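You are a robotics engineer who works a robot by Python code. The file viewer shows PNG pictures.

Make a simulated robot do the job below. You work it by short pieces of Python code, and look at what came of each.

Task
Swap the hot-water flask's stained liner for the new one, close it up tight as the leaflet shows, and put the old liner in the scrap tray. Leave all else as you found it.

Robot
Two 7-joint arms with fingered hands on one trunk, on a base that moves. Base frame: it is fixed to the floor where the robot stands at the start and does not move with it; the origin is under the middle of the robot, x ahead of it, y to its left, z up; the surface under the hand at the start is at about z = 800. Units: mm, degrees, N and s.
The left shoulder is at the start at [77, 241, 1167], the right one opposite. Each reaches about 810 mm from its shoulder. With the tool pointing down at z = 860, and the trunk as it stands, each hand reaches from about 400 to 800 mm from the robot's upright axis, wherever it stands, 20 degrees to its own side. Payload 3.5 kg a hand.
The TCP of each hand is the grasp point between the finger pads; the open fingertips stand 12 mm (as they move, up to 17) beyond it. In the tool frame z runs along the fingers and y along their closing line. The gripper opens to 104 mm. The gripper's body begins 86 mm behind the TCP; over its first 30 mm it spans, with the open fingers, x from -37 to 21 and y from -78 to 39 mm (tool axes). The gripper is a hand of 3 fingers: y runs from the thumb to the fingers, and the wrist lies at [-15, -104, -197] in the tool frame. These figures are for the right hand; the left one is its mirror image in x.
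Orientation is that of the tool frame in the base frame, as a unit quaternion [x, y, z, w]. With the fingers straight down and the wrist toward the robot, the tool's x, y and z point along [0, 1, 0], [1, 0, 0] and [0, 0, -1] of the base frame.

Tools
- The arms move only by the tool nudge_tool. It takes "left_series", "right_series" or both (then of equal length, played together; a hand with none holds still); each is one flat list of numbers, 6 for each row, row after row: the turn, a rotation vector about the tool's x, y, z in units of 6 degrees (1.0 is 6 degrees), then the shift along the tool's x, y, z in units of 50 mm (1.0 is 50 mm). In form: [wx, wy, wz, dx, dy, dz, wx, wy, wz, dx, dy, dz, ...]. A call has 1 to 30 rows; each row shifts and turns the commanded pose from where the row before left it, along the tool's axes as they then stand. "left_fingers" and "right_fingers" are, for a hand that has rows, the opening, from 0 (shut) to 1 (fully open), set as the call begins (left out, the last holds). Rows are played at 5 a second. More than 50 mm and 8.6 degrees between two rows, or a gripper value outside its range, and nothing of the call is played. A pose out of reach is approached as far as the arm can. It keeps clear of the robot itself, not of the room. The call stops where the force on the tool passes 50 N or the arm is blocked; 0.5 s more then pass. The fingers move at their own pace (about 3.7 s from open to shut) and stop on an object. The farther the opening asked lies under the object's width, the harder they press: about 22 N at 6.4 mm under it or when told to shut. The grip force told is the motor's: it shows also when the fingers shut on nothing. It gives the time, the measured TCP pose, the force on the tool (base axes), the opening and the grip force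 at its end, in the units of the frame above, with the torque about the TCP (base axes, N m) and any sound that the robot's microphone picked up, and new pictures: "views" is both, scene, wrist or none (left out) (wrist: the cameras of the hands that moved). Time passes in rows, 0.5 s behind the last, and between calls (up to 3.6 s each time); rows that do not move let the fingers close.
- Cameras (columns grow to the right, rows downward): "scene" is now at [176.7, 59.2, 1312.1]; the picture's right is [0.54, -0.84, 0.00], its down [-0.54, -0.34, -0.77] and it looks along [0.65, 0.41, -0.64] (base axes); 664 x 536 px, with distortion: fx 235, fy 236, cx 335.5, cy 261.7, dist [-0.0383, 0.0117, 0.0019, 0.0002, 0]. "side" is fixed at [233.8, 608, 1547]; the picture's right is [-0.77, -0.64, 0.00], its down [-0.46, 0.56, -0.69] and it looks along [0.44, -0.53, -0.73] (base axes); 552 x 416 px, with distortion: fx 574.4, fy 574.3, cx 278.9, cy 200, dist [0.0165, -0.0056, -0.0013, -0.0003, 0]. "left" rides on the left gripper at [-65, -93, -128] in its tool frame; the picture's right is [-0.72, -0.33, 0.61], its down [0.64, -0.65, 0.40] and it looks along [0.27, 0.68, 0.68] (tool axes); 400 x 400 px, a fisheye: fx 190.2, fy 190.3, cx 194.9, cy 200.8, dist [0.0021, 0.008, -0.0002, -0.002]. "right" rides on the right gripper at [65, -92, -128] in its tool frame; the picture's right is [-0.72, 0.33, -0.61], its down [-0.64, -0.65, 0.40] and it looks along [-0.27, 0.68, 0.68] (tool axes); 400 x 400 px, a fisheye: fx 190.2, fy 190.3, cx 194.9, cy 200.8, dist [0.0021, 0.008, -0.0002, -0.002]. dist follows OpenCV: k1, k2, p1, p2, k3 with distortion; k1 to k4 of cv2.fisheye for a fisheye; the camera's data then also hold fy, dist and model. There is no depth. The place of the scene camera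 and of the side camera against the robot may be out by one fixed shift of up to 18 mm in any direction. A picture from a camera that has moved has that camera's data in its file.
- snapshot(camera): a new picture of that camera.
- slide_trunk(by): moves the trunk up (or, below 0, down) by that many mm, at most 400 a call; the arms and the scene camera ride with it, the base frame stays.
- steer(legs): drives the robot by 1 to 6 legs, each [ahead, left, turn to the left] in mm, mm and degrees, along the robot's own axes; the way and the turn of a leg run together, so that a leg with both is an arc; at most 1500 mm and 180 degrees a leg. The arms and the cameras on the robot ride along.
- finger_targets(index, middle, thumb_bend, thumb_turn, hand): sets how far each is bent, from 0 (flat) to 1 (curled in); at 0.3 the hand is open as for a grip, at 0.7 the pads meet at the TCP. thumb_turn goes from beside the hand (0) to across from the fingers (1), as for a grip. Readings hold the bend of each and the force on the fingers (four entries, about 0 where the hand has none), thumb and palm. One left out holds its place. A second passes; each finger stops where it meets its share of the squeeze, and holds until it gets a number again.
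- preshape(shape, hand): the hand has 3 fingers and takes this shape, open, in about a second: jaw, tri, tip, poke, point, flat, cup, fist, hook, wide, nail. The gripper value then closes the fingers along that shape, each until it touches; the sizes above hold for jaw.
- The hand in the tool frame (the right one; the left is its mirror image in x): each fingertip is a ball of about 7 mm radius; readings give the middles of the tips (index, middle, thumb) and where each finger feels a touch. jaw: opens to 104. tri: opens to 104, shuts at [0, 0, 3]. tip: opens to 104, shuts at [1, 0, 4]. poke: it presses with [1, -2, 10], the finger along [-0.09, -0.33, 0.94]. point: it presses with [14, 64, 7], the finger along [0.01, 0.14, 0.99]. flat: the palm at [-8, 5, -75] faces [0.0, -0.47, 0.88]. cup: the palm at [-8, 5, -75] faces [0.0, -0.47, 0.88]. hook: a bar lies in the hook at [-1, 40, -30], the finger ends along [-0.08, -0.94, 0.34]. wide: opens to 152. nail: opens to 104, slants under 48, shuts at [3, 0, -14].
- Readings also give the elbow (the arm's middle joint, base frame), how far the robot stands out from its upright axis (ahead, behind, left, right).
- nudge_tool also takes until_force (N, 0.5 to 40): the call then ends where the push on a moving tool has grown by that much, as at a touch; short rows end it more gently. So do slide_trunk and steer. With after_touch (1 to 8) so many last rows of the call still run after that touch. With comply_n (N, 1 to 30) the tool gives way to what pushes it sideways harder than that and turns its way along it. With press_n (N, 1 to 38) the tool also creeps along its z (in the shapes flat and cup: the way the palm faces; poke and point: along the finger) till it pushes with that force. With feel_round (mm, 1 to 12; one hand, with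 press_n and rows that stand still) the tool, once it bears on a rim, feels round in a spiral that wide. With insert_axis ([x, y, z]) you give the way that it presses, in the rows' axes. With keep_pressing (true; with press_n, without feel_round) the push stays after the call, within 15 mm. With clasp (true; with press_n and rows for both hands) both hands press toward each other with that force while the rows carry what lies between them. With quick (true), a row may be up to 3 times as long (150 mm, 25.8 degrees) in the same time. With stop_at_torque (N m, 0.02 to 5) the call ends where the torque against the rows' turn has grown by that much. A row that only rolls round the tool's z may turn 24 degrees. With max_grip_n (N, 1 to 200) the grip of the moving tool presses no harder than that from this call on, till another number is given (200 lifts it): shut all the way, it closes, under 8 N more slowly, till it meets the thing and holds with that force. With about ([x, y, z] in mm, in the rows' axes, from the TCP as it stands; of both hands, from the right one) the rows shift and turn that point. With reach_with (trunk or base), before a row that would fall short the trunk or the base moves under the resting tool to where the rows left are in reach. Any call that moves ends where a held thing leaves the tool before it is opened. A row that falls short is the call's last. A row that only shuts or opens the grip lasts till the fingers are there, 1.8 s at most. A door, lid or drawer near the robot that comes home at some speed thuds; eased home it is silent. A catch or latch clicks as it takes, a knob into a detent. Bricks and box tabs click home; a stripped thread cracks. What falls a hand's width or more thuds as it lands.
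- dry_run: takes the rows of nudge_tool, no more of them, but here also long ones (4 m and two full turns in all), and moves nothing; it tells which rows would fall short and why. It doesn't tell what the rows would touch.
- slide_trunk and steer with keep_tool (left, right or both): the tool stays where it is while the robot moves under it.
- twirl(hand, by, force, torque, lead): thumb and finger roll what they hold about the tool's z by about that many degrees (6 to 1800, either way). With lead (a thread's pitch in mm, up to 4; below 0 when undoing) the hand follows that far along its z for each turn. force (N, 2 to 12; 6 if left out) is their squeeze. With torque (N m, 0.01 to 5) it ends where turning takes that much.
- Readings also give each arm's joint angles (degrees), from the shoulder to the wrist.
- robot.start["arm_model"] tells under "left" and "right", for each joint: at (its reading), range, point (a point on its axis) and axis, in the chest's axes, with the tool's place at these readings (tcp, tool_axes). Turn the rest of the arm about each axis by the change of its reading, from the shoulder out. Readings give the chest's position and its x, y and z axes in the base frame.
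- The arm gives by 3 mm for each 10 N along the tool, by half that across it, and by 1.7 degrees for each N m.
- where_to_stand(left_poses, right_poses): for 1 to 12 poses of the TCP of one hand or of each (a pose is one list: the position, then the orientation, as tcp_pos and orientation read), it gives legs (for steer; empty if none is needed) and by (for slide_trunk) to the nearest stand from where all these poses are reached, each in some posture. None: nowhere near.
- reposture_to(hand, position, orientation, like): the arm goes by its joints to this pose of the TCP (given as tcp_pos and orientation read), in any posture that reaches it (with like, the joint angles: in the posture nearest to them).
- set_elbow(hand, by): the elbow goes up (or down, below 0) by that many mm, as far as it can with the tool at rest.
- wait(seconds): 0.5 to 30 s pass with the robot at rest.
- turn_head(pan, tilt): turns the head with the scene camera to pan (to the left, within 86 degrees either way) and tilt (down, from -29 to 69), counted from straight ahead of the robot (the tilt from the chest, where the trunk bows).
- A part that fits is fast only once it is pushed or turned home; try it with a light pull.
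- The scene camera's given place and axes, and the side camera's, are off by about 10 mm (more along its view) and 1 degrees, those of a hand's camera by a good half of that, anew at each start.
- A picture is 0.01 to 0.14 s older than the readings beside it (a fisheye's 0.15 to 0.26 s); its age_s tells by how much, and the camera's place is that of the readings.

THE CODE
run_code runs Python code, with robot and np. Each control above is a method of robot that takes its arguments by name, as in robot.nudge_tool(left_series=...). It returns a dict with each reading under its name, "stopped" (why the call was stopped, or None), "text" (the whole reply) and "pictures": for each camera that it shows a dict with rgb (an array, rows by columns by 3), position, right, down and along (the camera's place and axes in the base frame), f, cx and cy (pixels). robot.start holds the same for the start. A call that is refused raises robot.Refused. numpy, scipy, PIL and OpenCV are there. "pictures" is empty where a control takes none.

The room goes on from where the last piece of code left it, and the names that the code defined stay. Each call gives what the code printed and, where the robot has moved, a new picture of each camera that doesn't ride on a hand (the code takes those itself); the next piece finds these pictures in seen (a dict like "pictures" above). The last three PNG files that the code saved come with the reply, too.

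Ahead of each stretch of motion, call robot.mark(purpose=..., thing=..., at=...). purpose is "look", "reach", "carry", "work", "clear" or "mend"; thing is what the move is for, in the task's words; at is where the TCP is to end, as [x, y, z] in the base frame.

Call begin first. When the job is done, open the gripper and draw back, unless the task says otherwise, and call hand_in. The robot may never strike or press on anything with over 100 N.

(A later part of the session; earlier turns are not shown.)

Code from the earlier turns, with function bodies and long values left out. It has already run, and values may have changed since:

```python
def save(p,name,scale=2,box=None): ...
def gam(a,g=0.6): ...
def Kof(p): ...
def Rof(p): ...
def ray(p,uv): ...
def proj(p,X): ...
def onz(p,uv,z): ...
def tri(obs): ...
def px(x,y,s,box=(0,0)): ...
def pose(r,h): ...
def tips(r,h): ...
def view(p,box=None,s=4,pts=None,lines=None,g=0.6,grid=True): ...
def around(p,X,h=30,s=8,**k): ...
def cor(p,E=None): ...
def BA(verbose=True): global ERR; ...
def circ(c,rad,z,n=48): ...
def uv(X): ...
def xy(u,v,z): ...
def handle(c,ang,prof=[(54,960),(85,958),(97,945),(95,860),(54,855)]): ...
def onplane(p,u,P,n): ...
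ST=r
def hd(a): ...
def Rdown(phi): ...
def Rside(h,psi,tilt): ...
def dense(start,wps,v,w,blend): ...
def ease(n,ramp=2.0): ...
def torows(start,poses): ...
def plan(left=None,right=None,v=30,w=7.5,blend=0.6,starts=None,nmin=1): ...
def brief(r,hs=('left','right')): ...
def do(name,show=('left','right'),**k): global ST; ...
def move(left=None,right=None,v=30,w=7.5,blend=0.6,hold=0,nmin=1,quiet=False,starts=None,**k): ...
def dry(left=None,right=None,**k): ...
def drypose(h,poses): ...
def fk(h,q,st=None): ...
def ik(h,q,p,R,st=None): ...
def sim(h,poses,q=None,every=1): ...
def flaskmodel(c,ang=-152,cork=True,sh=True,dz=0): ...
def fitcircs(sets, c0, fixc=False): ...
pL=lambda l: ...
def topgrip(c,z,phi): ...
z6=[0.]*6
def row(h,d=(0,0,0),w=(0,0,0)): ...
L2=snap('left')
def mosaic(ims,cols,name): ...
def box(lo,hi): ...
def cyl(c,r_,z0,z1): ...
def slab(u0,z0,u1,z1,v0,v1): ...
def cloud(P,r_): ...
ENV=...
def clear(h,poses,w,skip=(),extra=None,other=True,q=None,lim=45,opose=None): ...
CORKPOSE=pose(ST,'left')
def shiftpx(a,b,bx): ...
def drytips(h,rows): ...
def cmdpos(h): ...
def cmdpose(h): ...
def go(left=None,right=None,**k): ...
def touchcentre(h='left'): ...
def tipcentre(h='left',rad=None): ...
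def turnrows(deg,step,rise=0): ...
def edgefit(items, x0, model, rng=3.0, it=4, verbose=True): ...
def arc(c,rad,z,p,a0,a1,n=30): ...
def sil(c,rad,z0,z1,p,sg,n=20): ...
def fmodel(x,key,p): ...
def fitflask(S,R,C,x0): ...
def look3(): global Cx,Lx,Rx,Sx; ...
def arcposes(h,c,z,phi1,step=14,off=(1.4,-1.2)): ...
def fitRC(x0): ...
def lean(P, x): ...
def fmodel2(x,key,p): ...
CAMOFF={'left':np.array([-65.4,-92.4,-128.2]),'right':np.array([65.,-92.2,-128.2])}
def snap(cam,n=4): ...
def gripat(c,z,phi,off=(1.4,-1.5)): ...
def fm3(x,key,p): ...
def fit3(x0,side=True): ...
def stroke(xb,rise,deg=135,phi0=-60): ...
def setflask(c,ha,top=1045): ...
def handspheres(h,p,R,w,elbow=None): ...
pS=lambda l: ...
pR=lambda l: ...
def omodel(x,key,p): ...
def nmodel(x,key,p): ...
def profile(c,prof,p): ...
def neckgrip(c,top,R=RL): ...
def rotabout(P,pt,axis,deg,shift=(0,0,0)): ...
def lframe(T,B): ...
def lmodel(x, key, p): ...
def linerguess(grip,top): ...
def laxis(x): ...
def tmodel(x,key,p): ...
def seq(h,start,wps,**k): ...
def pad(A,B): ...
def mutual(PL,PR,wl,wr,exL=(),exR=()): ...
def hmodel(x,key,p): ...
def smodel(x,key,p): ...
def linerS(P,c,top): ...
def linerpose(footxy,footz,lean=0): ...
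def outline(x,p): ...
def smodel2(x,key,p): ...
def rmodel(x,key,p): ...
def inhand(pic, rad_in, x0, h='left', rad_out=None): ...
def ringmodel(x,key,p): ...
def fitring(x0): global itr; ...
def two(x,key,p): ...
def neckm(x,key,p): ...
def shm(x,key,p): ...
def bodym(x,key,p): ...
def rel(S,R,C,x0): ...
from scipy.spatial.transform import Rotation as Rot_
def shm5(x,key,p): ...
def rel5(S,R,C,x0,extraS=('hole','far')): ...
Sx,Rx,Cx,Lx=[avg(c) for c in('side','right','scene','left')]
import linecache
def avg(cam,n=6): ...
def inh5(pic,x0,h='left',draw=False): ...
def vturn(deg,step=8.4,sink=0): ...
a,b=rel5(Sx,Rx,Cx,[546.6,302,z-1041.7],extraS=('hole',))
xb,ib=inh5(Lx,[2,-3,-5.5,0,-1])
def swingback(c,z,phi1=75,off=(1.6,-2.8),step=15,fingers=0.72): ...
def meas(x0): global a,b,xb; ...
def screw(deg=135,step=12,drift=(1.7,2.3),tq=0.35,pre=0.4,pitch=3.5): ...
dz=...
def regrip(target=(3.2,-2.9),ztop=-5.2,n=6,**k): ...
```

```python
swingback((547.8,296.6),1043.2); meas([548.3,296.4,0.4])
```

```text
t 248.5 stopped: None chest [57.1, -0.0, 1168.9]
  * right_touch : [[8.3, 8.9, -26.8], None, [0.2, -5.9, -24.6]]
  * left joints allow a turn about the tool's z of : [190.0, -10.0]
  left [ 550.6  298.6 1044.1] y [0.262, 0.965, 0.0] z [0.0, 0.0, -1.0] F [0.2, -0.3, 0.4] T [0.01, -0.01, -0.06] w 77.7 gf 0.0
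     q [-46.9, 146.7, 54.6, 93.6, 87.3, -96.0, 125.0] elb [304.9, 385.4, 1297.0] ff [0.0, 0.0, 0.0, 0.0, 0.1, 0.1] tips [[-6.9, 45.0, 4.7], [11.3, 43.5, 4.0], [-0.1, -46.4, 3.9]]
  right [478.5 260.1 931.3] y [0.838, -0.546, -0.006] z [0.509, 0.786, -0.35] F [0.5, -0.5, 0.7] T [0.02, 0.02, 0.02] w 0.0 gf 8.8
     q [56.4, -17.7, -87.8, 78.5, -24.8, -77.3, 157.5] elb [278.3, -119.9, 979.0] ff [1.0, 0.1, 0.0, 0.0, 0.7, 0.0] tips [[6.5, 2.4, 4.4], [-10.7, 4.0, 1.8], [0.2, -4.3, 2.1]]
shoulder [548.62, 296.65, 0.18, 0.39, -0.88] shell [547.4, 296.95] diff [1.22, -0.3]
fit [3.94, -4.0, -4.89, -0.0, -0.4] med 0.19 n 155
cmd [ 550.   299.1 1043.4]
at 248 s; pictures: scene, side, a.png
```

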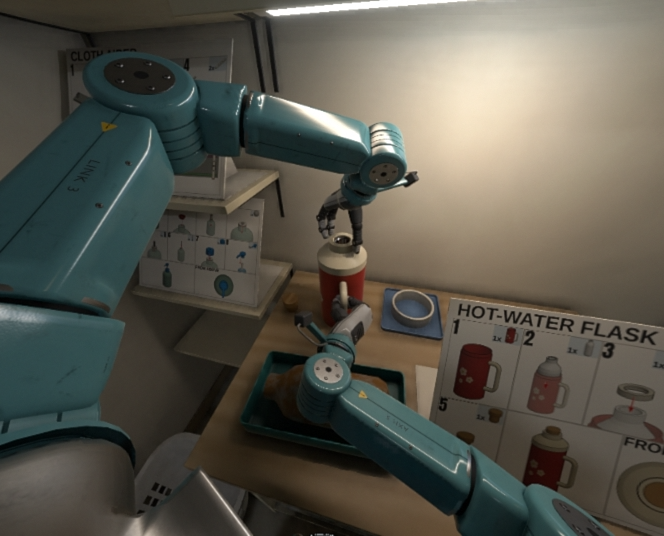

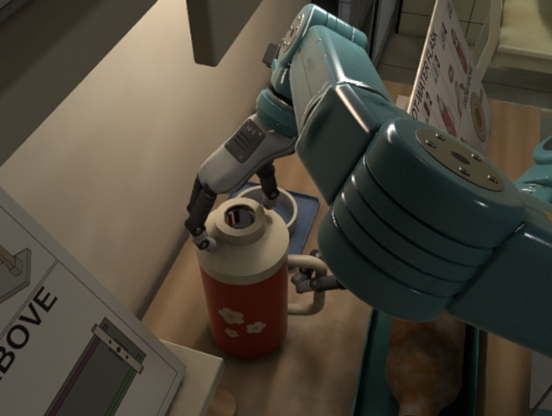

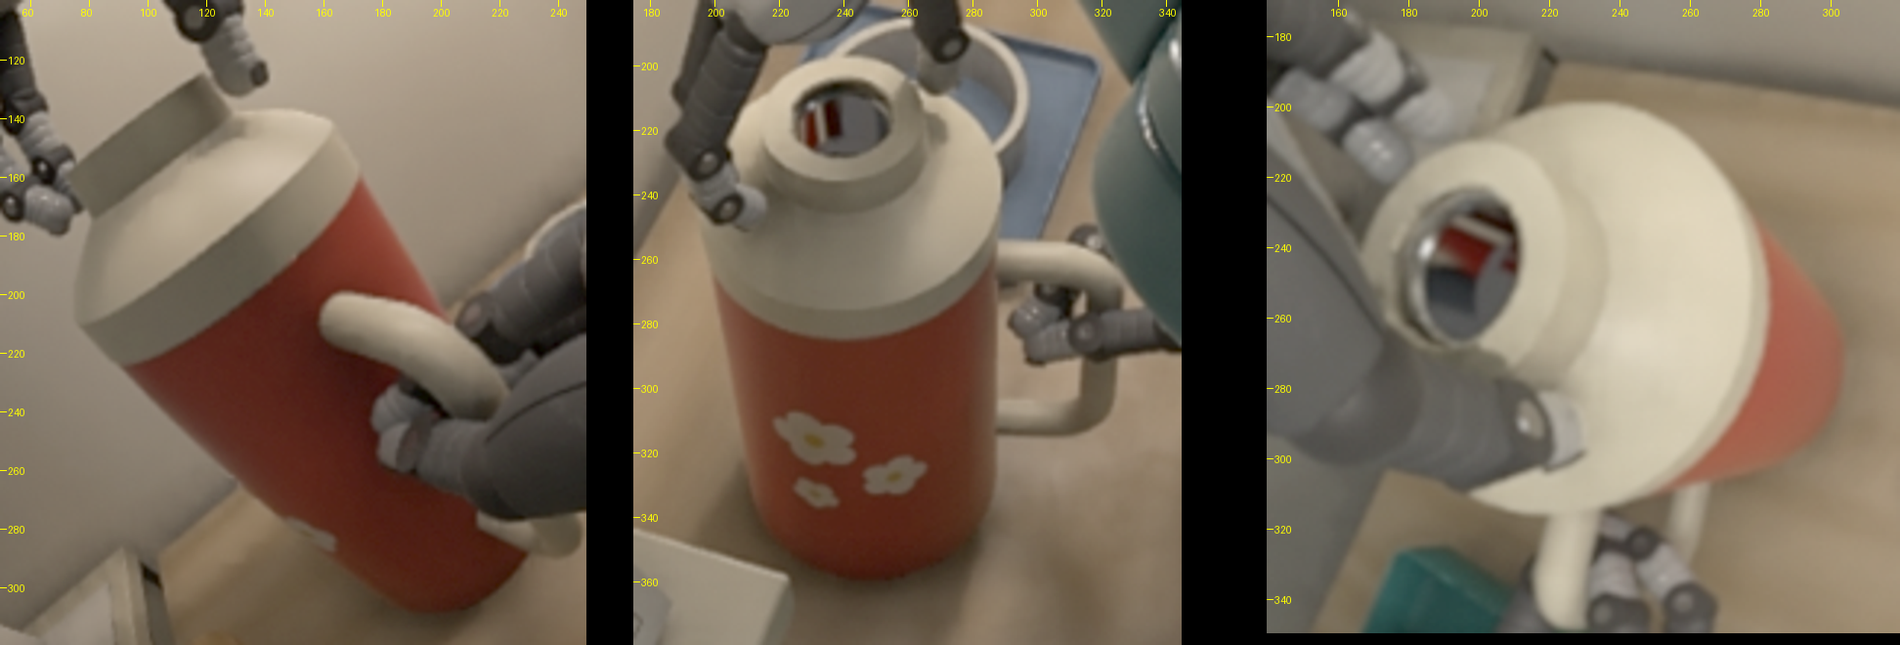

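```python
Spre,Rpre=Sx,Rx
if regrip(target=(3.2,-3.4),n=5,right_series=z6*6,right_fingers=0,max_grip_n=22):
    free=screw(deg=120,step=5,drift=(1.0,1.5),tq=0.45,pre=2.0,pitch=2)
    print([l for l in ST['text'].split('\n') if not l.startswith(('left_','right_'))]); p,R=pose(ST,'left'); print('phi',np.degrees(np.arctan2(R[1,1],R[0,1])))
    meas([548.6,296.6,0])
```

```text
t 251.2 stopped: None chest [57.1, 0.2, 1168.9]
  * left_mean force : [0.34, 0.67, 0.1]
  * left_touch : [[-5.7, 26.7, 3.8], [9.4, 25.9, 4.6], [0.3, -33.0, 2.3]]
  * right_mean force : [0.0, -0.04, 0.35]
  * right_touch : [[7.7, 9.4, -27.6], None, [-0.2, -6.5, -24.7]]
  * left joints allow a turn about the tool's z of : [190.0, -10.0]
  * right joints allow a turn about the tool's z of : [20.0, -200.0]
  left [ 546.8  297.8 1043.8] y [0.262, 0.965, 0.0] z [0.0, 0.0, -1.0] F [0.1, 0.3, -0.7] T [0.02, 0.01, -0.01] w 48.9 gf 21.6
     q [-46.8, 146.7, 54.5, 93.8, 87.4, -96.1, 125.3] elb [306.1, 387.2, 1299.2] ff [14.3, 9.1, 0.1, 0.0, 22.2, 0.1] tips [[-5.5, 29.9, 4.2], [10.7, 30.1, 4.2], [-0.9, -38.1, 2.7]]
  right [478.4 260.  931.4] y [0.838, -0.546, -0.006] z [0.509, 0.786, -0.35] F [-0.6, -0.1, -0.4] T [0.01, 0.03, 0.02] w 0.0 gf 22.1
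     q [56.4, -17.6, -87.8, 78.6, -24.8, -77.3, 157.5] elb [284.4, -121.0, 978.2] ff [2.9, 0.1, 0.1, 0.0, 3.2, 0.0] tips [[6.5, 2.4, 4.4], [-9.9, 2.9, 1.4], [0.5, -2.4, 1.8]]
(array([ 544.9,  294.1, 1040.3]), array([ 0.8, -4.1,  3.5]))
t 254.8 stopped: stopped in row 12 (left hand): the torque grew by the amount asked; the commanded pose is now the measured one chest [58.3, 0.2, 1169.5]
  * left_touch : [[-5.8, 26.1, 4.2], [9.8, 23.6, 4.6], [-0.7, -33.8, 2.5]]
  * right_touch : [[7.2, 7.8, -27.7], None, [-0.1, -5.6, -25.0]]
  * left joints allow a turn about the tool's z of : [140.0, -60.0]
  * stopped in row 12 (left hand) : the torque grew by the amount asked; the commanded pose is now the measured one
  left [ 552.4  296.2 1042.2] y [0.889, 0.458, -0.003] z [-0.003, -0.001, -1.0] F [1.1, -2.2, 0.5] T [0.02, 0.03, 0.44] w 48.2 gf 21.8
     q [-42.1, 130.7, 54.3, 109.1, 73.9, -73.1, 86.6] elb [254.0, 456.7, 1285.5] ff [12.4, 10.1, 0.0, 0.0, 24.2, 0.1] tips [[-6.5, 30.4, 3.3], [10.4, 29.6, 4.4], [-1.7, -39.1, 2.7]]
  right [477.3 262.9 930.4] y [0.837, -0.546, -0.005] z [0.51, 0.785, -0.351] F [-1.4, 3.7, 0.6] T [-0.02, 0.01, -0.07] w 0.0 gf 21.8
     q [56.4, -18.2, -87.8, 78.2, -24.9, -77.5, 157.4] elb [283.0, -119.5, 976.0] ff [2.0, 0.1, 0.0, 0.0, 5.3, 0.1] tips [[5.4, 2.9, 3.8], [-9.6, 1.5, 0.7], [0.2, -3.3, 3.1]]
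(array([ 548.3,  294.2, 1038.9]), array([ 0.1, -4.6,  3.3]))
['t: 254.8', "left joints allow a turn about the tool's z of: [140.0, -60.0]", 'trunk travel left (down, up): [-262.0, 492.0]', 'robot x, y, heading: [2.0, 0.6, 0.0]', 'stands out: [608.0, 240.0, 530.0, 307.0]', 'chest position: [58.3, 0.2, 1169.5]', 'chest axes: [[0.9872, 0.0, -0.1596], [0.0, 1.0, 0.0001], [0.1596, -0.0001, 0.9872]]', 'head pan, tilt: [34.9, 36.0]', 'stopped in row 12 (left hand): the torque grew by the amount asked; the commanded pose is now the measured one']
phi 27.227802863374887
shoulder [550.17, 294.2, -0.75, 0.52, -1.43] shell [547.79, 294.6] diff [2.38, -0.4]
fit [2.46, -4.11, -4.59, -0.04, -0.77] med 0.2 n 152
cmd [ 552.2  295.8 1041.7]
at 255 s; pictures: scene, side, a.png
```

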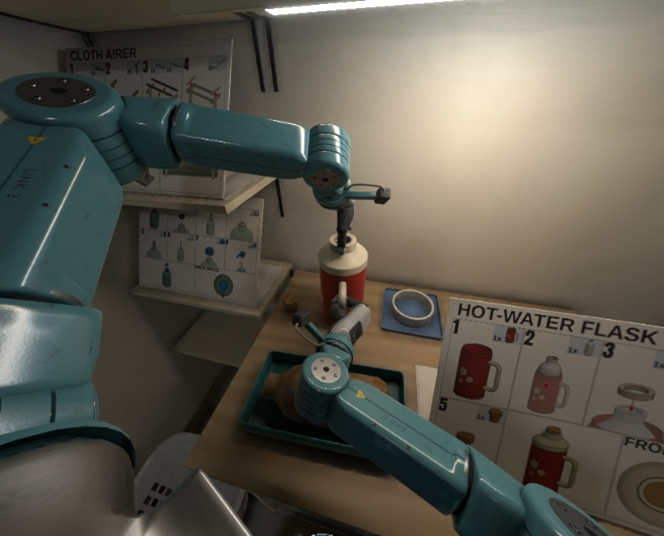

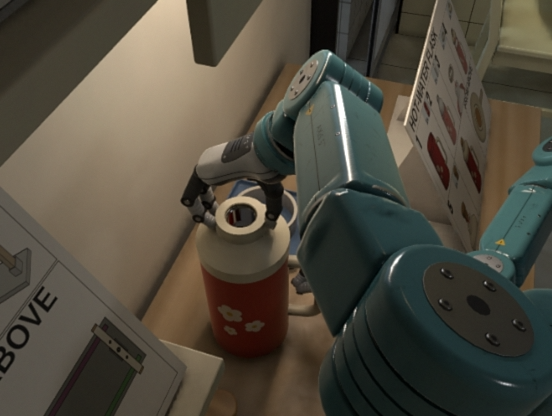

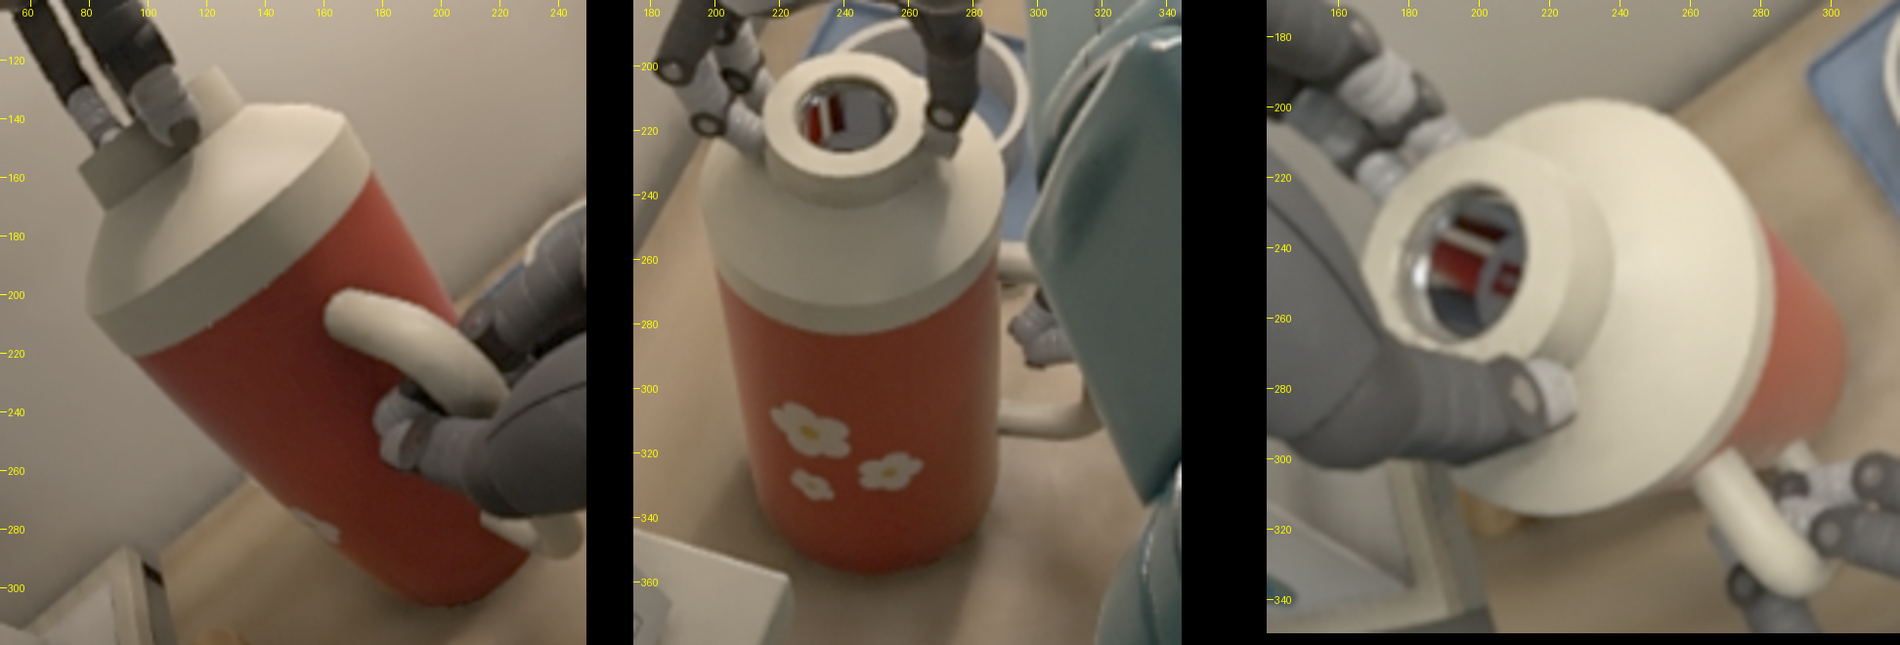

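```python
Lt1,St1=Lx,Sx
free=screw(deg=30,step=2,drift=(0,0),tq=0.42,pre=1.8,pitch=0)
print([l for l in ST['text'].split('\n') if not l.startswith(('left_','right_'))][7:]); p,R=pose(ST,'left'); print('phi',np.degrees(np.arctan2(R[1,1],R[0,1])))
meas([550.5,293,-0.5])
mosaic([view(Lt1,(200,250,330,370),7),view(Lx,(200,250,330,370),7)],2,'b.png')
```

```text
t 257.5 stopped: stopped in row 9 (left hand): the torque grew by the amount asked; the commanded pose is now the measured one chest [58.3, 0.3, 1169.5]
  * left_touch : [[-5.7, 24.6, 3.8], [10.4, 24.9, 3.5], [0.0, -34.0, 2.5]]
  * right_touch : [[7.3, 8.4, -28.4], None, [-0.4, -7.0, -25.6]]
  * left joints allow a turn about the tool's z of : [130.0, -70.0]
  * stopped in row 9 (left hand) : the torque grew by the amount asked; the commanded pose is now the measured one
  left [ 554.6  293.9 1043.8] y [0.966, 0.258, -0.0] z [0.0, -0.003, -1.0] F [0.5, -3.8, 1.0] T [-0.04, 0.05, 0.65] w 48.8 gf 21.7
     q [-41.7, 126.9, 54.1, 109.8, 74.3, -65.7, 73.8] elb [244.1, 468.0, 1279.2] ff [11.6, 9.9, 0.0, 0.0, 23.9, 0.0] tips [[-6.3, 28.9, 4.0], [10.4, 29.6, 4.4], [-1.3, -39.2, 3.0]]
  right [475.7 267.2 931.4] y [0.837, -0.546, -0.005] z [0.51, 0.785, -0.351] F [-2.1, 5.4, -0.8] T [-0.07, -0.02, -0.16] w 0.0 gf 22.3
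     q [56.3, -19.0, -87.9, 77.4, -25.1, -77.6, 157.5] elb [279.5, -115.3, 978.7] ff [1.5, 0.0, 0.0, 0.0, 6.6, 0.0] tips [[6.3, 2.6, 3.8], [-9.6, 1.5, 0.7], [0.2, -3.3, 3.1]]
(array([ 549.7,  293. , 1040.2]), array([ 0.4, -5. ,  3.6]))
['head pan, tilt: [34.9, 36.0]', 'stopped in row 9 (left hand): the torque grew by the amount asked; the commanded pose is now the measured one']
phi 14.953626657890972
shoulder [550.65, 292.59, 0.59, 0.26, -1.31] shell [548.5, 293.16] diff [2.15, -0.57]
fit [1.67, -4.29, -5.24, -0.05, -0.46] med 0.19 n 142
cmd [ 553.6  293.9 1041.8]
at 258 s; pictures: scene, side, a.png, b.png
```

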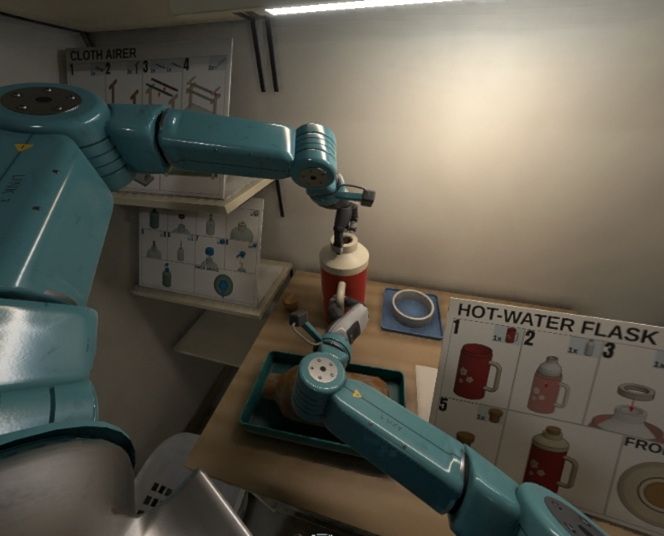

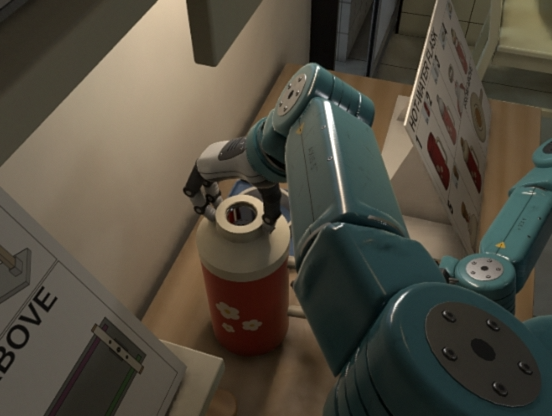

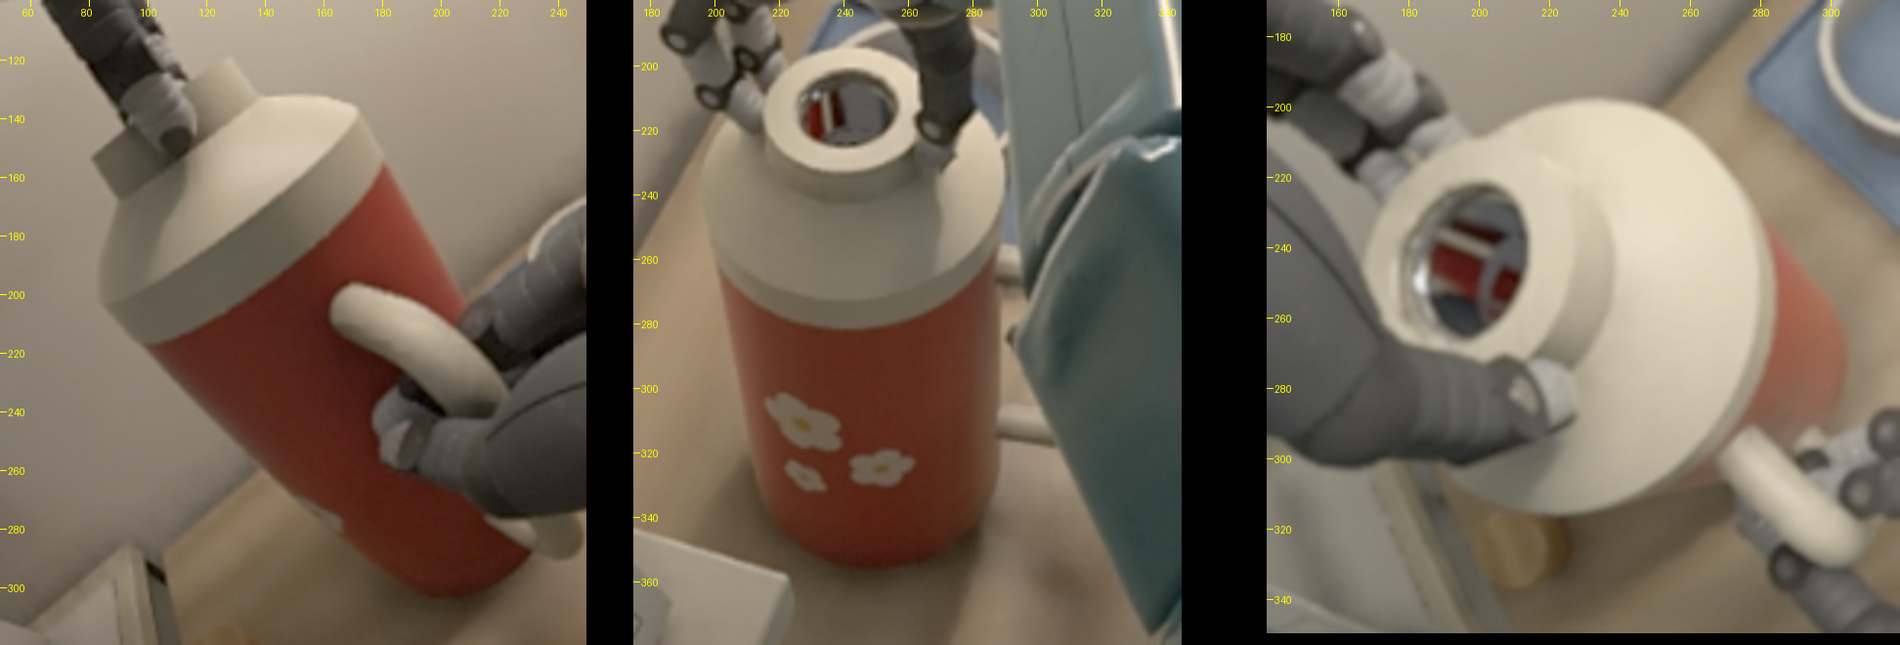

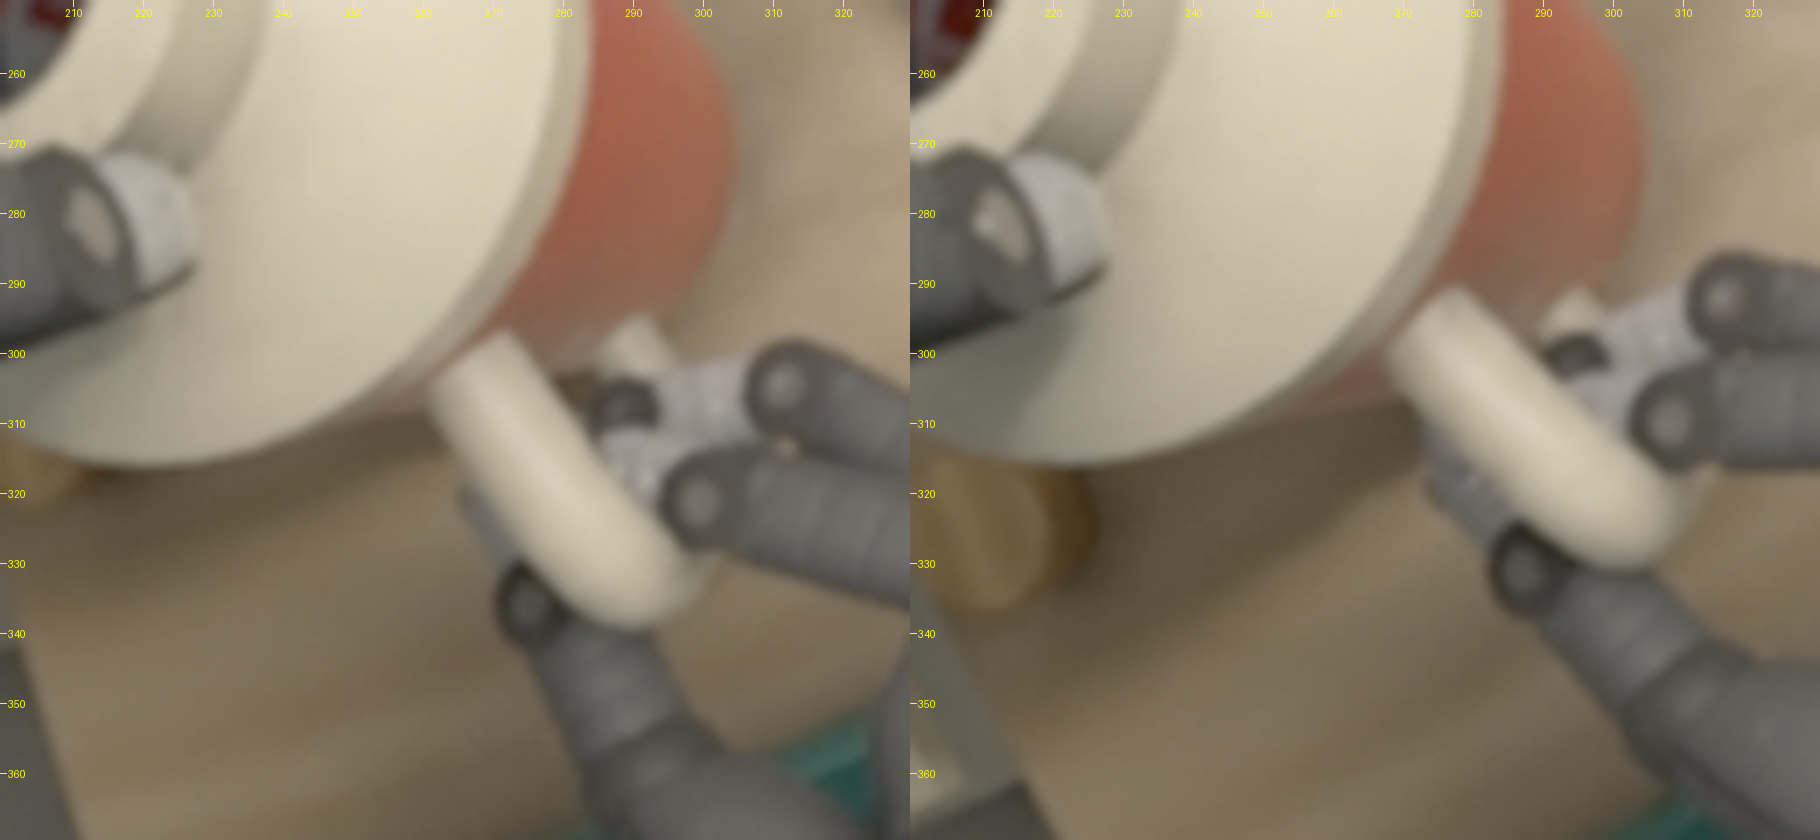

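```python
p0,R0=cmdpose('left'); c0=p0+R0@np.array([0.4,-5,0])
P1=[gripat(c0[:2]+[-0.5,0.8],1042.3,17,(0.4,-5)),gripat(c0[:2]+[-0.8,1.3],1042.6,19,(0.4,-5)),gripat(c0[:2]+[-0.8,1.3],1042.8,19.5,(0.4,-5)),gripat(c0[:2]+[-0.8,1.3],1043.5,20,(0.4,-5))]
Gc=(CORKPOSE[0].copy(),CORKPOSE[1])
print(uv(Gc[0]),uv(p0),xy(575,205,960),xy(575,170,1100))
wps=[(P1[-1][0]+[0,0,42],Rdown(21)),(xy(578,170,1085),Rdown(24)),(xy(575,205,960),Rdown(34)),(Gc[0]+[0,0,45],Gc[1])]
P2=seq('left',P1[-1],wps,v=30)
PP=P1+P2
for p,R in PP: print(p.round(0),end=' ')
print()
clear('left',PP+[Gc],75,skip=('shoulder','collar'))
rowsA=torows((p0,R0),PP); print(len(rowsA)//6, robot.dry_run(left_series=rowsA)['text'])
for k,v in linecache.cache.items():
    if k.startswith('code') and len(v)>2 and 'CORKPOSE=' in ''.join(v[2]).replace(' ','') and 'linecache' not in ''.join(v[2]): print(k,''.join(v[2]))
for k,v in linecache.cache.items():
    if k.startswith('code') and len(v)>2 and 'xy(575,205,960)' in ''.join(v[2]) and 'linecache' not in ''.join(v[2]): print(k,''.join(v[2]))
```

```text
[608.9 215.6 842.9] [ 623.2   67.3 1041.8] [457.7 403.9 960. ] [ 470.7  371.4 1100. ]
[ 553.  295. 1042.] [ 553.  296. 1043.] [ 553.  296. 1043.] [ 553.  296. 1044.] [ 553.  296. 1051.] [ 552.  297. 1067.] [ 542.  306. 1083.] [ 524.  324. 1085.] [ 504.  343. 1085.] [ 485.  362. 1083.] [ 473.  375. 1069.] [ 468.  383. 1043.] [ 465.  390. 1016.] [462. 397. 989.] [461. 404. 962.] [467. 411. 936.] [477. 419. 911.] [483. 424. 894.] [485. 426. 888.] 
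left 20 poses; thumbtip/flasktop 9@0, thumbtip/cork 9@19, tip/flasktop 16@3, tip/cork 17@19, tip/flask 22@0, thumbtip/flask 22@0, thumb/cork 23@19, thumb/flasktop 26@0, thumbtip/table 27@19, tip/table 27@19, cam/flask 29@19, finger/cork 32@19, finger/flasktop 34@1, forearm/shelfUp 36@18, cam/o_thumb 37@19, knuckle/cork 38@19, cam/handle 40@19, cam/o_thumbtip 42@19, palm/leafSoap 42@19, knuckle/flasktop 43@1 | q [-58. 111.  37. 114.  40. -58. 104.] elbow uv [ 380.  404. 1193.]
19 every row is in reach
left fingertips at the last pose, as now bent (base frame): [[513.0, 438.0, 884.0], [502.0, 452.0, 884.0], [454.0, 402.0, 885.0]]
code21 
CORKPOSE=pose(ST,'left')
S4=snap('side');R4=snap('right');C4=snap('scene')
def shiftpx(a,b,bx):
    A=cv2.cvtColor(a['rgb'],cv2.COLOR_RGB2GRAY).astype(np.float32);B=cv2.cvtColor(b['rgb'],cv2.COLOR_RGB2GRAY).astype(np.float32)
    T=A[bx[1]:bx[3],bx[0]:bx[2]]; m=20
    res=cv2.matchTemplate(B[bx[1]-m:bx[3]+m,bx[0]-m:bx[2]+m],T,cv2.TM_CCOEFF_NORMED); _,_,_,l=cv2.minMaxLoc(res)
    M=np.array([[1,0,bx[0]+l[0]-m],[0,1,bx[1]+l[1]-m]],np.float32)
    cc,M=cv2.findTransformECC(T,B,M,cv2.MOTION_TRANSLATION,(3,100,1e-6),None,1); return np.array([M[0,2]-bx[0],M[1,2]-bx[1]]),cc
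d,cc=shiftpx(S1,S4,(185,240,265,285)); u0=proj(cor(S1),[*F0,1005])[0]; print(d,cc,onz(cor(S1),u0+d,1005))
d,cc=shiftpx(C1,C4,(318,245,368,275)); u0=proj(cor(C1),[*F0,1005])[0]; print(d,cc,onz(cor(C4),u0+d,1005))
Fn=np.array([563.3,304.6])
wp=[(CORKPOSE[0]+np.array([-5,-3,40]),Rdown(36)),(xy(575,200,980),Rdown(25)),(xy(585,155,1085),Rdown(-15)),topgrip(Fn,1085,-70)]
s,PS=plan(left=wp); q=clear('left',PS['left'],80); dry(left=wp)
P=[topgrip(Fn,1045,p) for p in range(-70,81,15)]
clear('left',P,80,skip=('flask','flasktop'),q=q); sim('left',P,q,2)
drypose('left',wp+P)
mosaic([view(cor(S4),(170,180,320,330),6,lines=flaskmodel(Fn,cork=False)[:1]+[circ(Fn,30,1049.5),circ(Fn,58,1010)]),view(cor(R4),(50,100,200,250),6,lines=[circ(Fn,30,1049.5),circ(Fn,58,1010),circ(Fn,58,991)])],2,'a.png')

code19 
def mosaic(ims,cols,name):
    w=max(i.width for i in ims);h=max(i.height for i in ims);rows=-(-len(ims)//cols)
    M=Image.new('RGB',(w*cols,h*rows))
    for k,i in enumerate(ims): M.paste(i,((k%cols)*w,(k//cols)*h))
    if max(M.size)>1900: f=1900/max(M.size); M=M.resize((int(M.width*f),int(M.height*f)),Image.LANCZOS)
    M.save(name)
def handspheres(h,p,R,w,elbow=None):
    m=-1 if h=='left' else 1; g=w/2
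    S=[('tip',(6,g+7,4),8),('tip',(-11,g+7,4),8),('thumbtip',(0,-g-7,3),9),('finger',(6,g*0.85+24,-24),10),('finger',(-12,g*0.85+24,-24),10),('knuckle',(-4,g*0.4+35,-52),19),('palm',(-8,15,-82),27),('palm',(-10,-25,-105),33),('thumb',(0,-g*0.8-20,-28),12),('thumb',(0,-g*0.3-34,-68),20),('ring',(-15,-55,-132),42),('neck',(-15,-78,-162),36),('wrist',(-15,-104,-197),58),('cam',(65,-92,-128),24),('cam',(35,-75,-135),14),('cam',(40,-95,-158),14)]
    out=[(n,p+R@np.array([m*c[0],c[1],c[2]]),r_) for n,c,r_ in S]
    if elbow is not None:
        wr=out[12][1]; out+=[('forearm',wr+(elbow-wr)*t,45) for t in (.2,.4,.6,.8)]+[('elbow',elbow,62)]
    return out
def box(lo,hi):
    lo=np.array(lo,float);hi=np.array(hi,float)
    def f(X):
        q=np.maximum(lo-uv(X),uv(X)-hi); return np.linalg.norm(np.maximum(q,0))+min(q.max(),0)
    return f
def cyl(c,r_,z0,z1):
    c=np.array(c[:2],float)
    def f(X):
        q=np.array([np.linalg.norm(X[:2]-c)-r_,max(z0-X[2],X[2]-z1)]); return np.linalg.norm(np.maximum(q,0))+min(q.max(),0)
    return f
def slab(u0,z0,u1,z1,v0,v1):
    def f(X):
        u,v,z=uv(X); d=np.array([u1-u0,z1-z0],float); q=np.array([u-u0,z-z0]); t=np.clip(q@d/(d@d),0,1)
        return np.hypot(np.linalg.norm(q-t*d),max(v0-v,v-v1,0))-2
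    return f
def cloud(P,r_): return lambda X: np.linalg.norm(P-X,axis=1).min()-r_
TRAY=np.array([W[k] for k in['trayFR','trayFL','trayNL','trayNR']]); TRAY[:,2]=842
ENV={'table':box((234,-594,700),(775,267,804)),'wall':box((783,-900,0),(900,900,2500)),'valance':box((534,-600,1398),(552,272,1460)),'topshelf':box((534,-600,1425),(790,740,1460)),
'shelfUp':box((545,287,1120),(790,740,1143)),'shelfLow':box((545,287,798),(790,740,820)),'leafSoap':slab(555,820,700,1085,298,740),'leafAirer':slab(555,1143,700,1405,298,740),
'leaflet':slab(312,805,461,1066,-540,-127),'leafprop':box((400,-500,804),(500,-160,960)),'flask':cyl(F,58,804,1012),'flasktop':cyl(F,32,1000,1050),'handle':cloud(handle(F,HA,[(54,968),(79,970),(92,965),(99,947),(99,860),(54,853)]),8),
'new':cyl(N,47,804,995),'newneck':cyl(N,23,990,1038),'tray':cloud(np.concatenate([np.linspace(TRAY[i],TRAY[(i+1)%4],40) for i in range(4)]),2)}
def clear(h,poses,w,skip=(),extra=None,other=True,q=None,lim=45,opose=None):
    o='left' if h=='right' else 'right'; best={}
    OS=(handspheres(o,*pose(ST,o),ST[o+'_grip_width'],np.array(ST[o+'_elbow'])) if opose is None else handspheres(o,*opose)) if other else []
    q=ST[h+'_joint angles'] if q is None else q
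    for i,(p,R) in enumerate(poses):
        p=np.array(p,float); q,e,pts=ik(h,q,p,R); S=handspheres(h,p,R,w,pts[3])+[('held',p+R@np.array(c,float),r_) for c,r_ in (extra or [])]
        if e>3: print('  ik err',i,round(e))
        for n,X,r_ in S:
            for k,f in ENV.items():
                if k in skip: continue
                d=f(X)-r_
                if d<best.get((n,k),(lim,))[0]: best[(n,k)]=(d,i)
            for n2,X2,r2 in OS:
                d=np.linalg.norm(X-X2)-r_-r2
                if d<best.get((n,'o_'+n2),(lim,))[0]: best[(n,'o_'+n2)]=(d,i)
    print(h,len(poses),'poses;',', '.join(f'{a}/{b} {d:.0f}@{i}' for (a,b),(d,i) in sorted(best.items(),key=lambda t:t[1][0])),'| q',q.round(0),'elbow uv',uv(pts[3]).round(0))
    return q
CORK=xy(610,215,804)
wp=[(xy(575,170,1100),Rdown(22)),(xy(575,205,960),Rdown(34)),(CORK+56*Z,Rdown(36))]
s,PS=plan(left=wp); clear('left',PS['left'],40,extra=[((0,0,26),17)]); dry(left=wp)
at 258 s; pictures: scene, side
```

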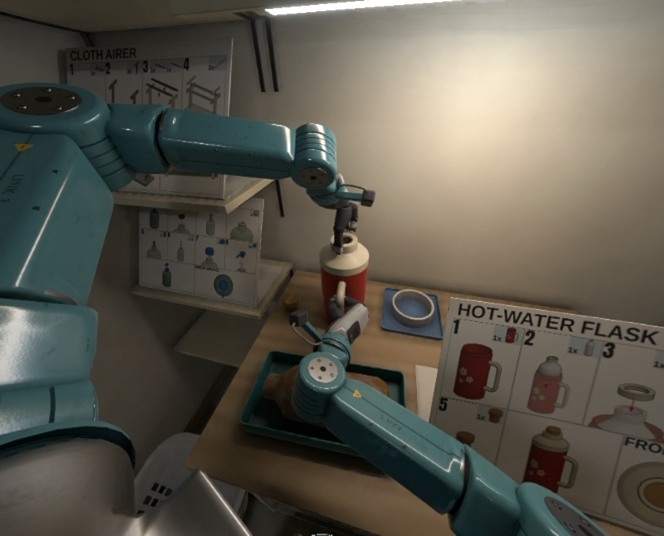

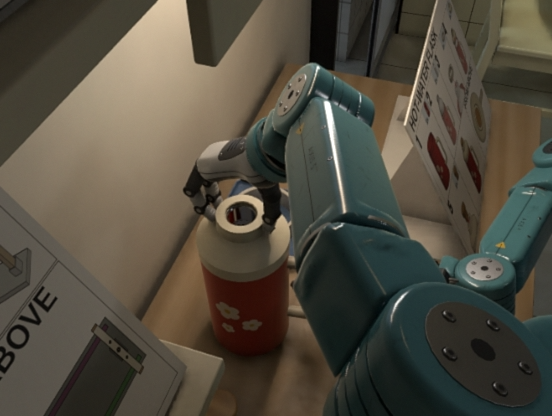

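```python
Fc=np.array([549.5,294.]); ENV['flask']=cyl(Fc,58,804,1012); ENV['flasktop']=cyl(Fc,32,1000,1050); ENV['cone']=cyl(Fc,45,1000,1022); ENV.pop('shoulder',None); ENV.pop('collar',None)
clear('left',PP[5:]+[Gc],75)
robot.mark(purpose='reach',thing='cork of the flask',at=[485.3,426.3,842.9])
do('nudge_tool',left_series=rowsA,left_fingers=0.70,right_series=z6*(len(rowsA)//6),max_grip_n=10)
look3(); a,b=rel5(Sx,Rx,Cx,[549.5,294,0]); SB,RB,CB=Sx,Rx,Cx
print(inhand(Lx,22.5,[0.6,-3,41]))
mosaic([view(Rx,(50,100,250,320),3),view(Sx,(175,180,345,380),3.3),view(Lx,(140,170,320,350),3.6)],3,'a.png')
```

```text
left 15 poses; thumbtip/flasktop 8@0, thumbtip/cork 9@14, tip/flasktop 12@0, tip/cork 17@14, thumb/cork 23@14, thumbtip/table 27@14, tip/table 27@14, cam/flask 32@14, finger/cork 32@14, thumbtip/cone 33@0, tip/cone 33@0, thumb/flasktop 35@0, forearm/shelfUp 36@13, cam/o_thumb 37@14, knuckle/cork 38@14, finger/flasktop 39@0, cam/handle 40@14, cam/o_thumbtip 42@14, palm/leafSoap 42@14, tip/flask 43@0, thumbtip/flask 43@0, cam/cone 45@13 | q [-58. 111.  36. 114.  40. -58. 104.] elbow uv [ 380.  404. 1193.]
t 262.4 stopped: None chest [58.5, 0.3, 1169.3]
  * right_touch : [[5.9, 6.6, -29.1], None, [0.1, -8.3, -25.8]]
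  * left joints allow a turn about the tool's z of : [50.0, -120.0]
  * right joints allow a turn about the tool's z of : [10.0, -190.0]
  left [485.  427.4 887.4] y [0.811, 0.586, 0.001] z [-0.001, 0.003, -1.0] F [-0.1, -1.4, 0.6] T [-0.02, -0.02, 0.01] w 74.8 gf 0.0
     q [-49.0, 108.2, 36.0, 117.1, 46.4, -62.5, 96.0] elb [185.1, 522.8, 1204.1] ff [0.0, 0.1, 0.0, 0.1, 0.0, 0.1] tips [[-5.6, 43.0, 3.6], [10.6, 44.5, 3.6], [0.0, -45.9, 3.2]]
  right [477.4 264.5 931.2] y [0.839, -0.544, -0.005] z [0.508, 0.787, -0.35] F [0.2, 0.5, 1.0] T [-0.03, 0.07, -0.01] w 0.0 gf 9.8
     q [56.4, -18.5, -87.7, 77.9, -24.8, -77.4, 157.3] elb [279.9, -115.5, 976.2] ff [6.9, 0.0, 0.0, 0.0, 6.1, 0.0] tips [[5.2, 2.5, 4.1], [-11.4, 3.3, 2.0], [-1.0, -5.1, 4.3]]
shoulder [550.16, 291.21, -0.69, 0.23, -0.81] shell [549.11, 291.85] diff [1.05, -0.63]
fit [3.72, -4.75] med 0.38 n 46
[ 3.7 -4.8]
at 262 s; pictures: scene, side, a.png
```

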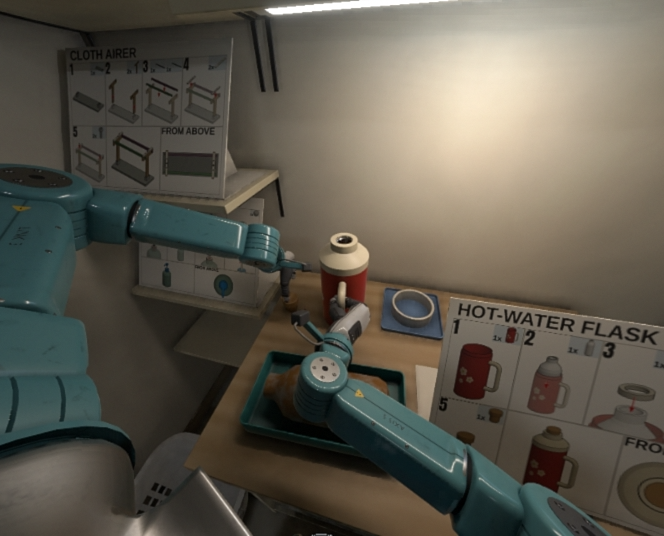

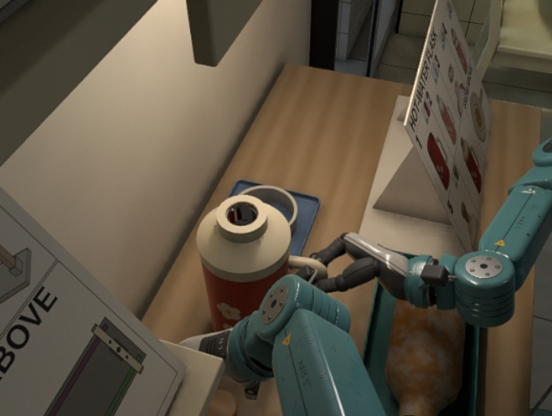

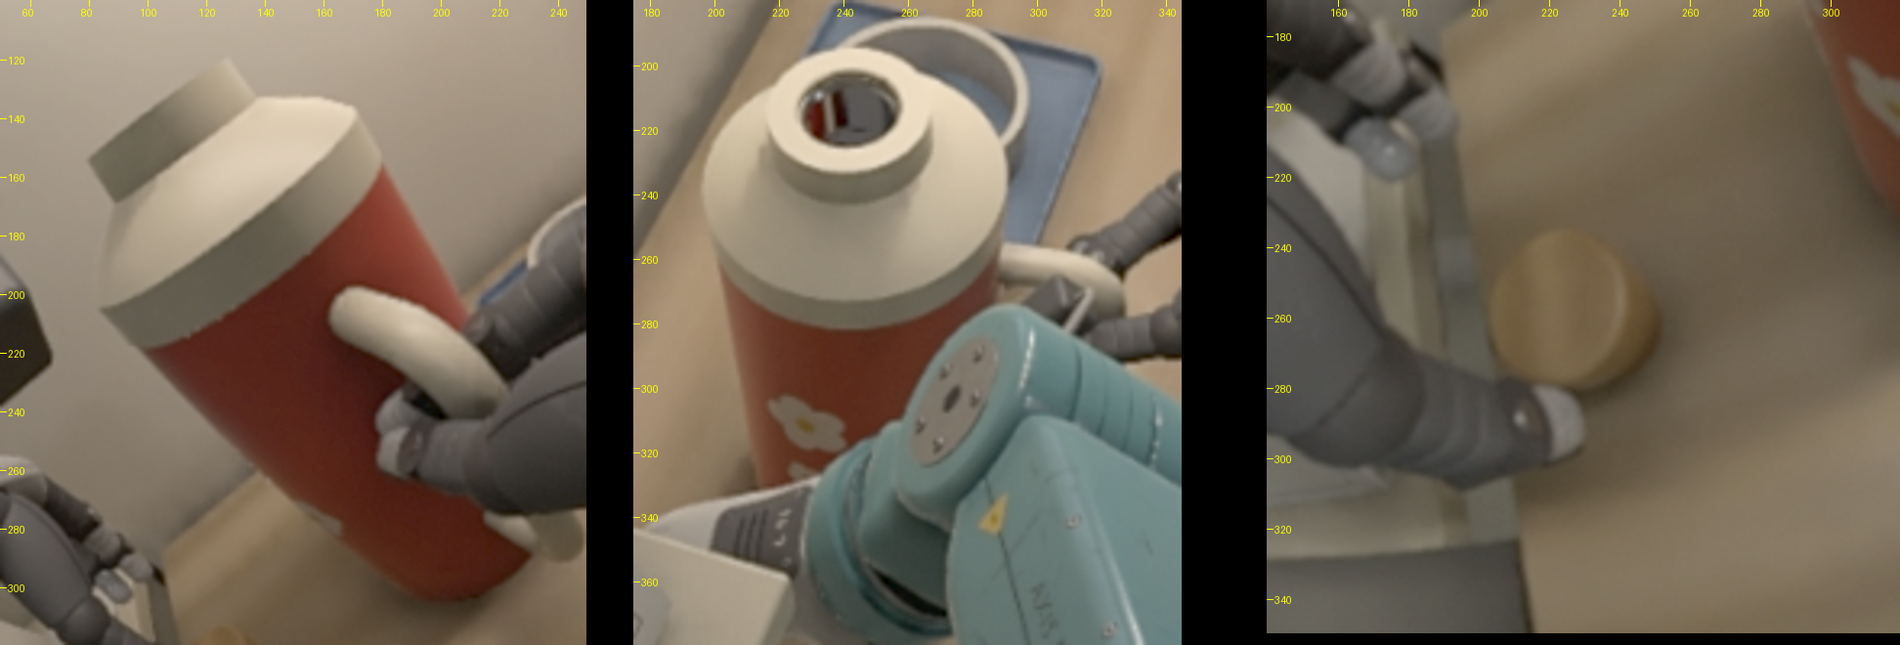

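```python
G=(Gc[0]+Gc[1]@np.array([0.8,-0.8,0]),Rdown(36))
go(left=[G],v=16,left_fingers=0.57)
Lx=snap('left')
def corkin(pic,x0,h='left'):
    P,R=pose(pic['st'],h); q=dict(pic); q['position']=P+R@CAMOFF[h]
    def m(x,k,p):
        r_,z_,a0,a1={'top':(22.0,0.7,-20,150),'bot':(22.5,15,150,260)}[k]
        t=np.radians(np.linspace(a0,a1,30)); return P+(np.stack([r_*np.cos(t),r_*np.sin(t),np.full(30,z_+x0[2])],1)+np.r_[x,0])@R.T
    ks=('top','bot'); x=edgefit([(q,k) for k in ks],x0[:2],m,rng=3)
    return x,view(cor(q),(160,200,250,300),7,lines=[m(x,k,q) for k in ks])
xk,ik_=corkin(Lx,[2.5,-3,-3.5])
print(L2['st']['left_grip_width'],L2['st']['left_fingertips'],L2['st']['left_tcp_pos'])
xk0,ik0=corkin(L2,[2.5,-3,-3.5])
mosaic([ik_,ik0],2,'a.png')
```

```text
t 264.1 stopped: None chest [56.6, -0.9, 1167.9]
  * right_touch : [[6.3, 6.7, -29.1], None, [0.5, -7.9, -25.3]]
  * left joints allow a turn about the tool's z of : [140.0, -100.0]
  left [485.7 426.6 844. ] y [0.812, 0.584, 0.004] z [0.002, 0.004, -1.0] F [0.2, 0.7, 0.2] T [0.03, 0.03, 0.02] w 59.9 gf 0.0
     q [-52.4, 114.9, 28.0, 114.0, 40.1, -55.3, 107.6] elb [209.9, 510.9, 1209.5] ff [0.0, 0.1, 0.0, 0.1, 0.0, 0.0] tips [[-5.3, 36.7, 3.8], [11.2, 37.0, 4.1], [0.2, -36.8, 3.5]]
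fit [4.46, -2.93] med 0.36 n 45
37.0 [[-5.7, 23.4, 3.9], [10.6, 23.4, 3.5], [0.2, -29.3, 3.5]] [563.1, 303.6, 1074.3]
fit [5.63, -1.32] med 0.28 n 41
at 264 s; pictures: scene, side, a.png
```

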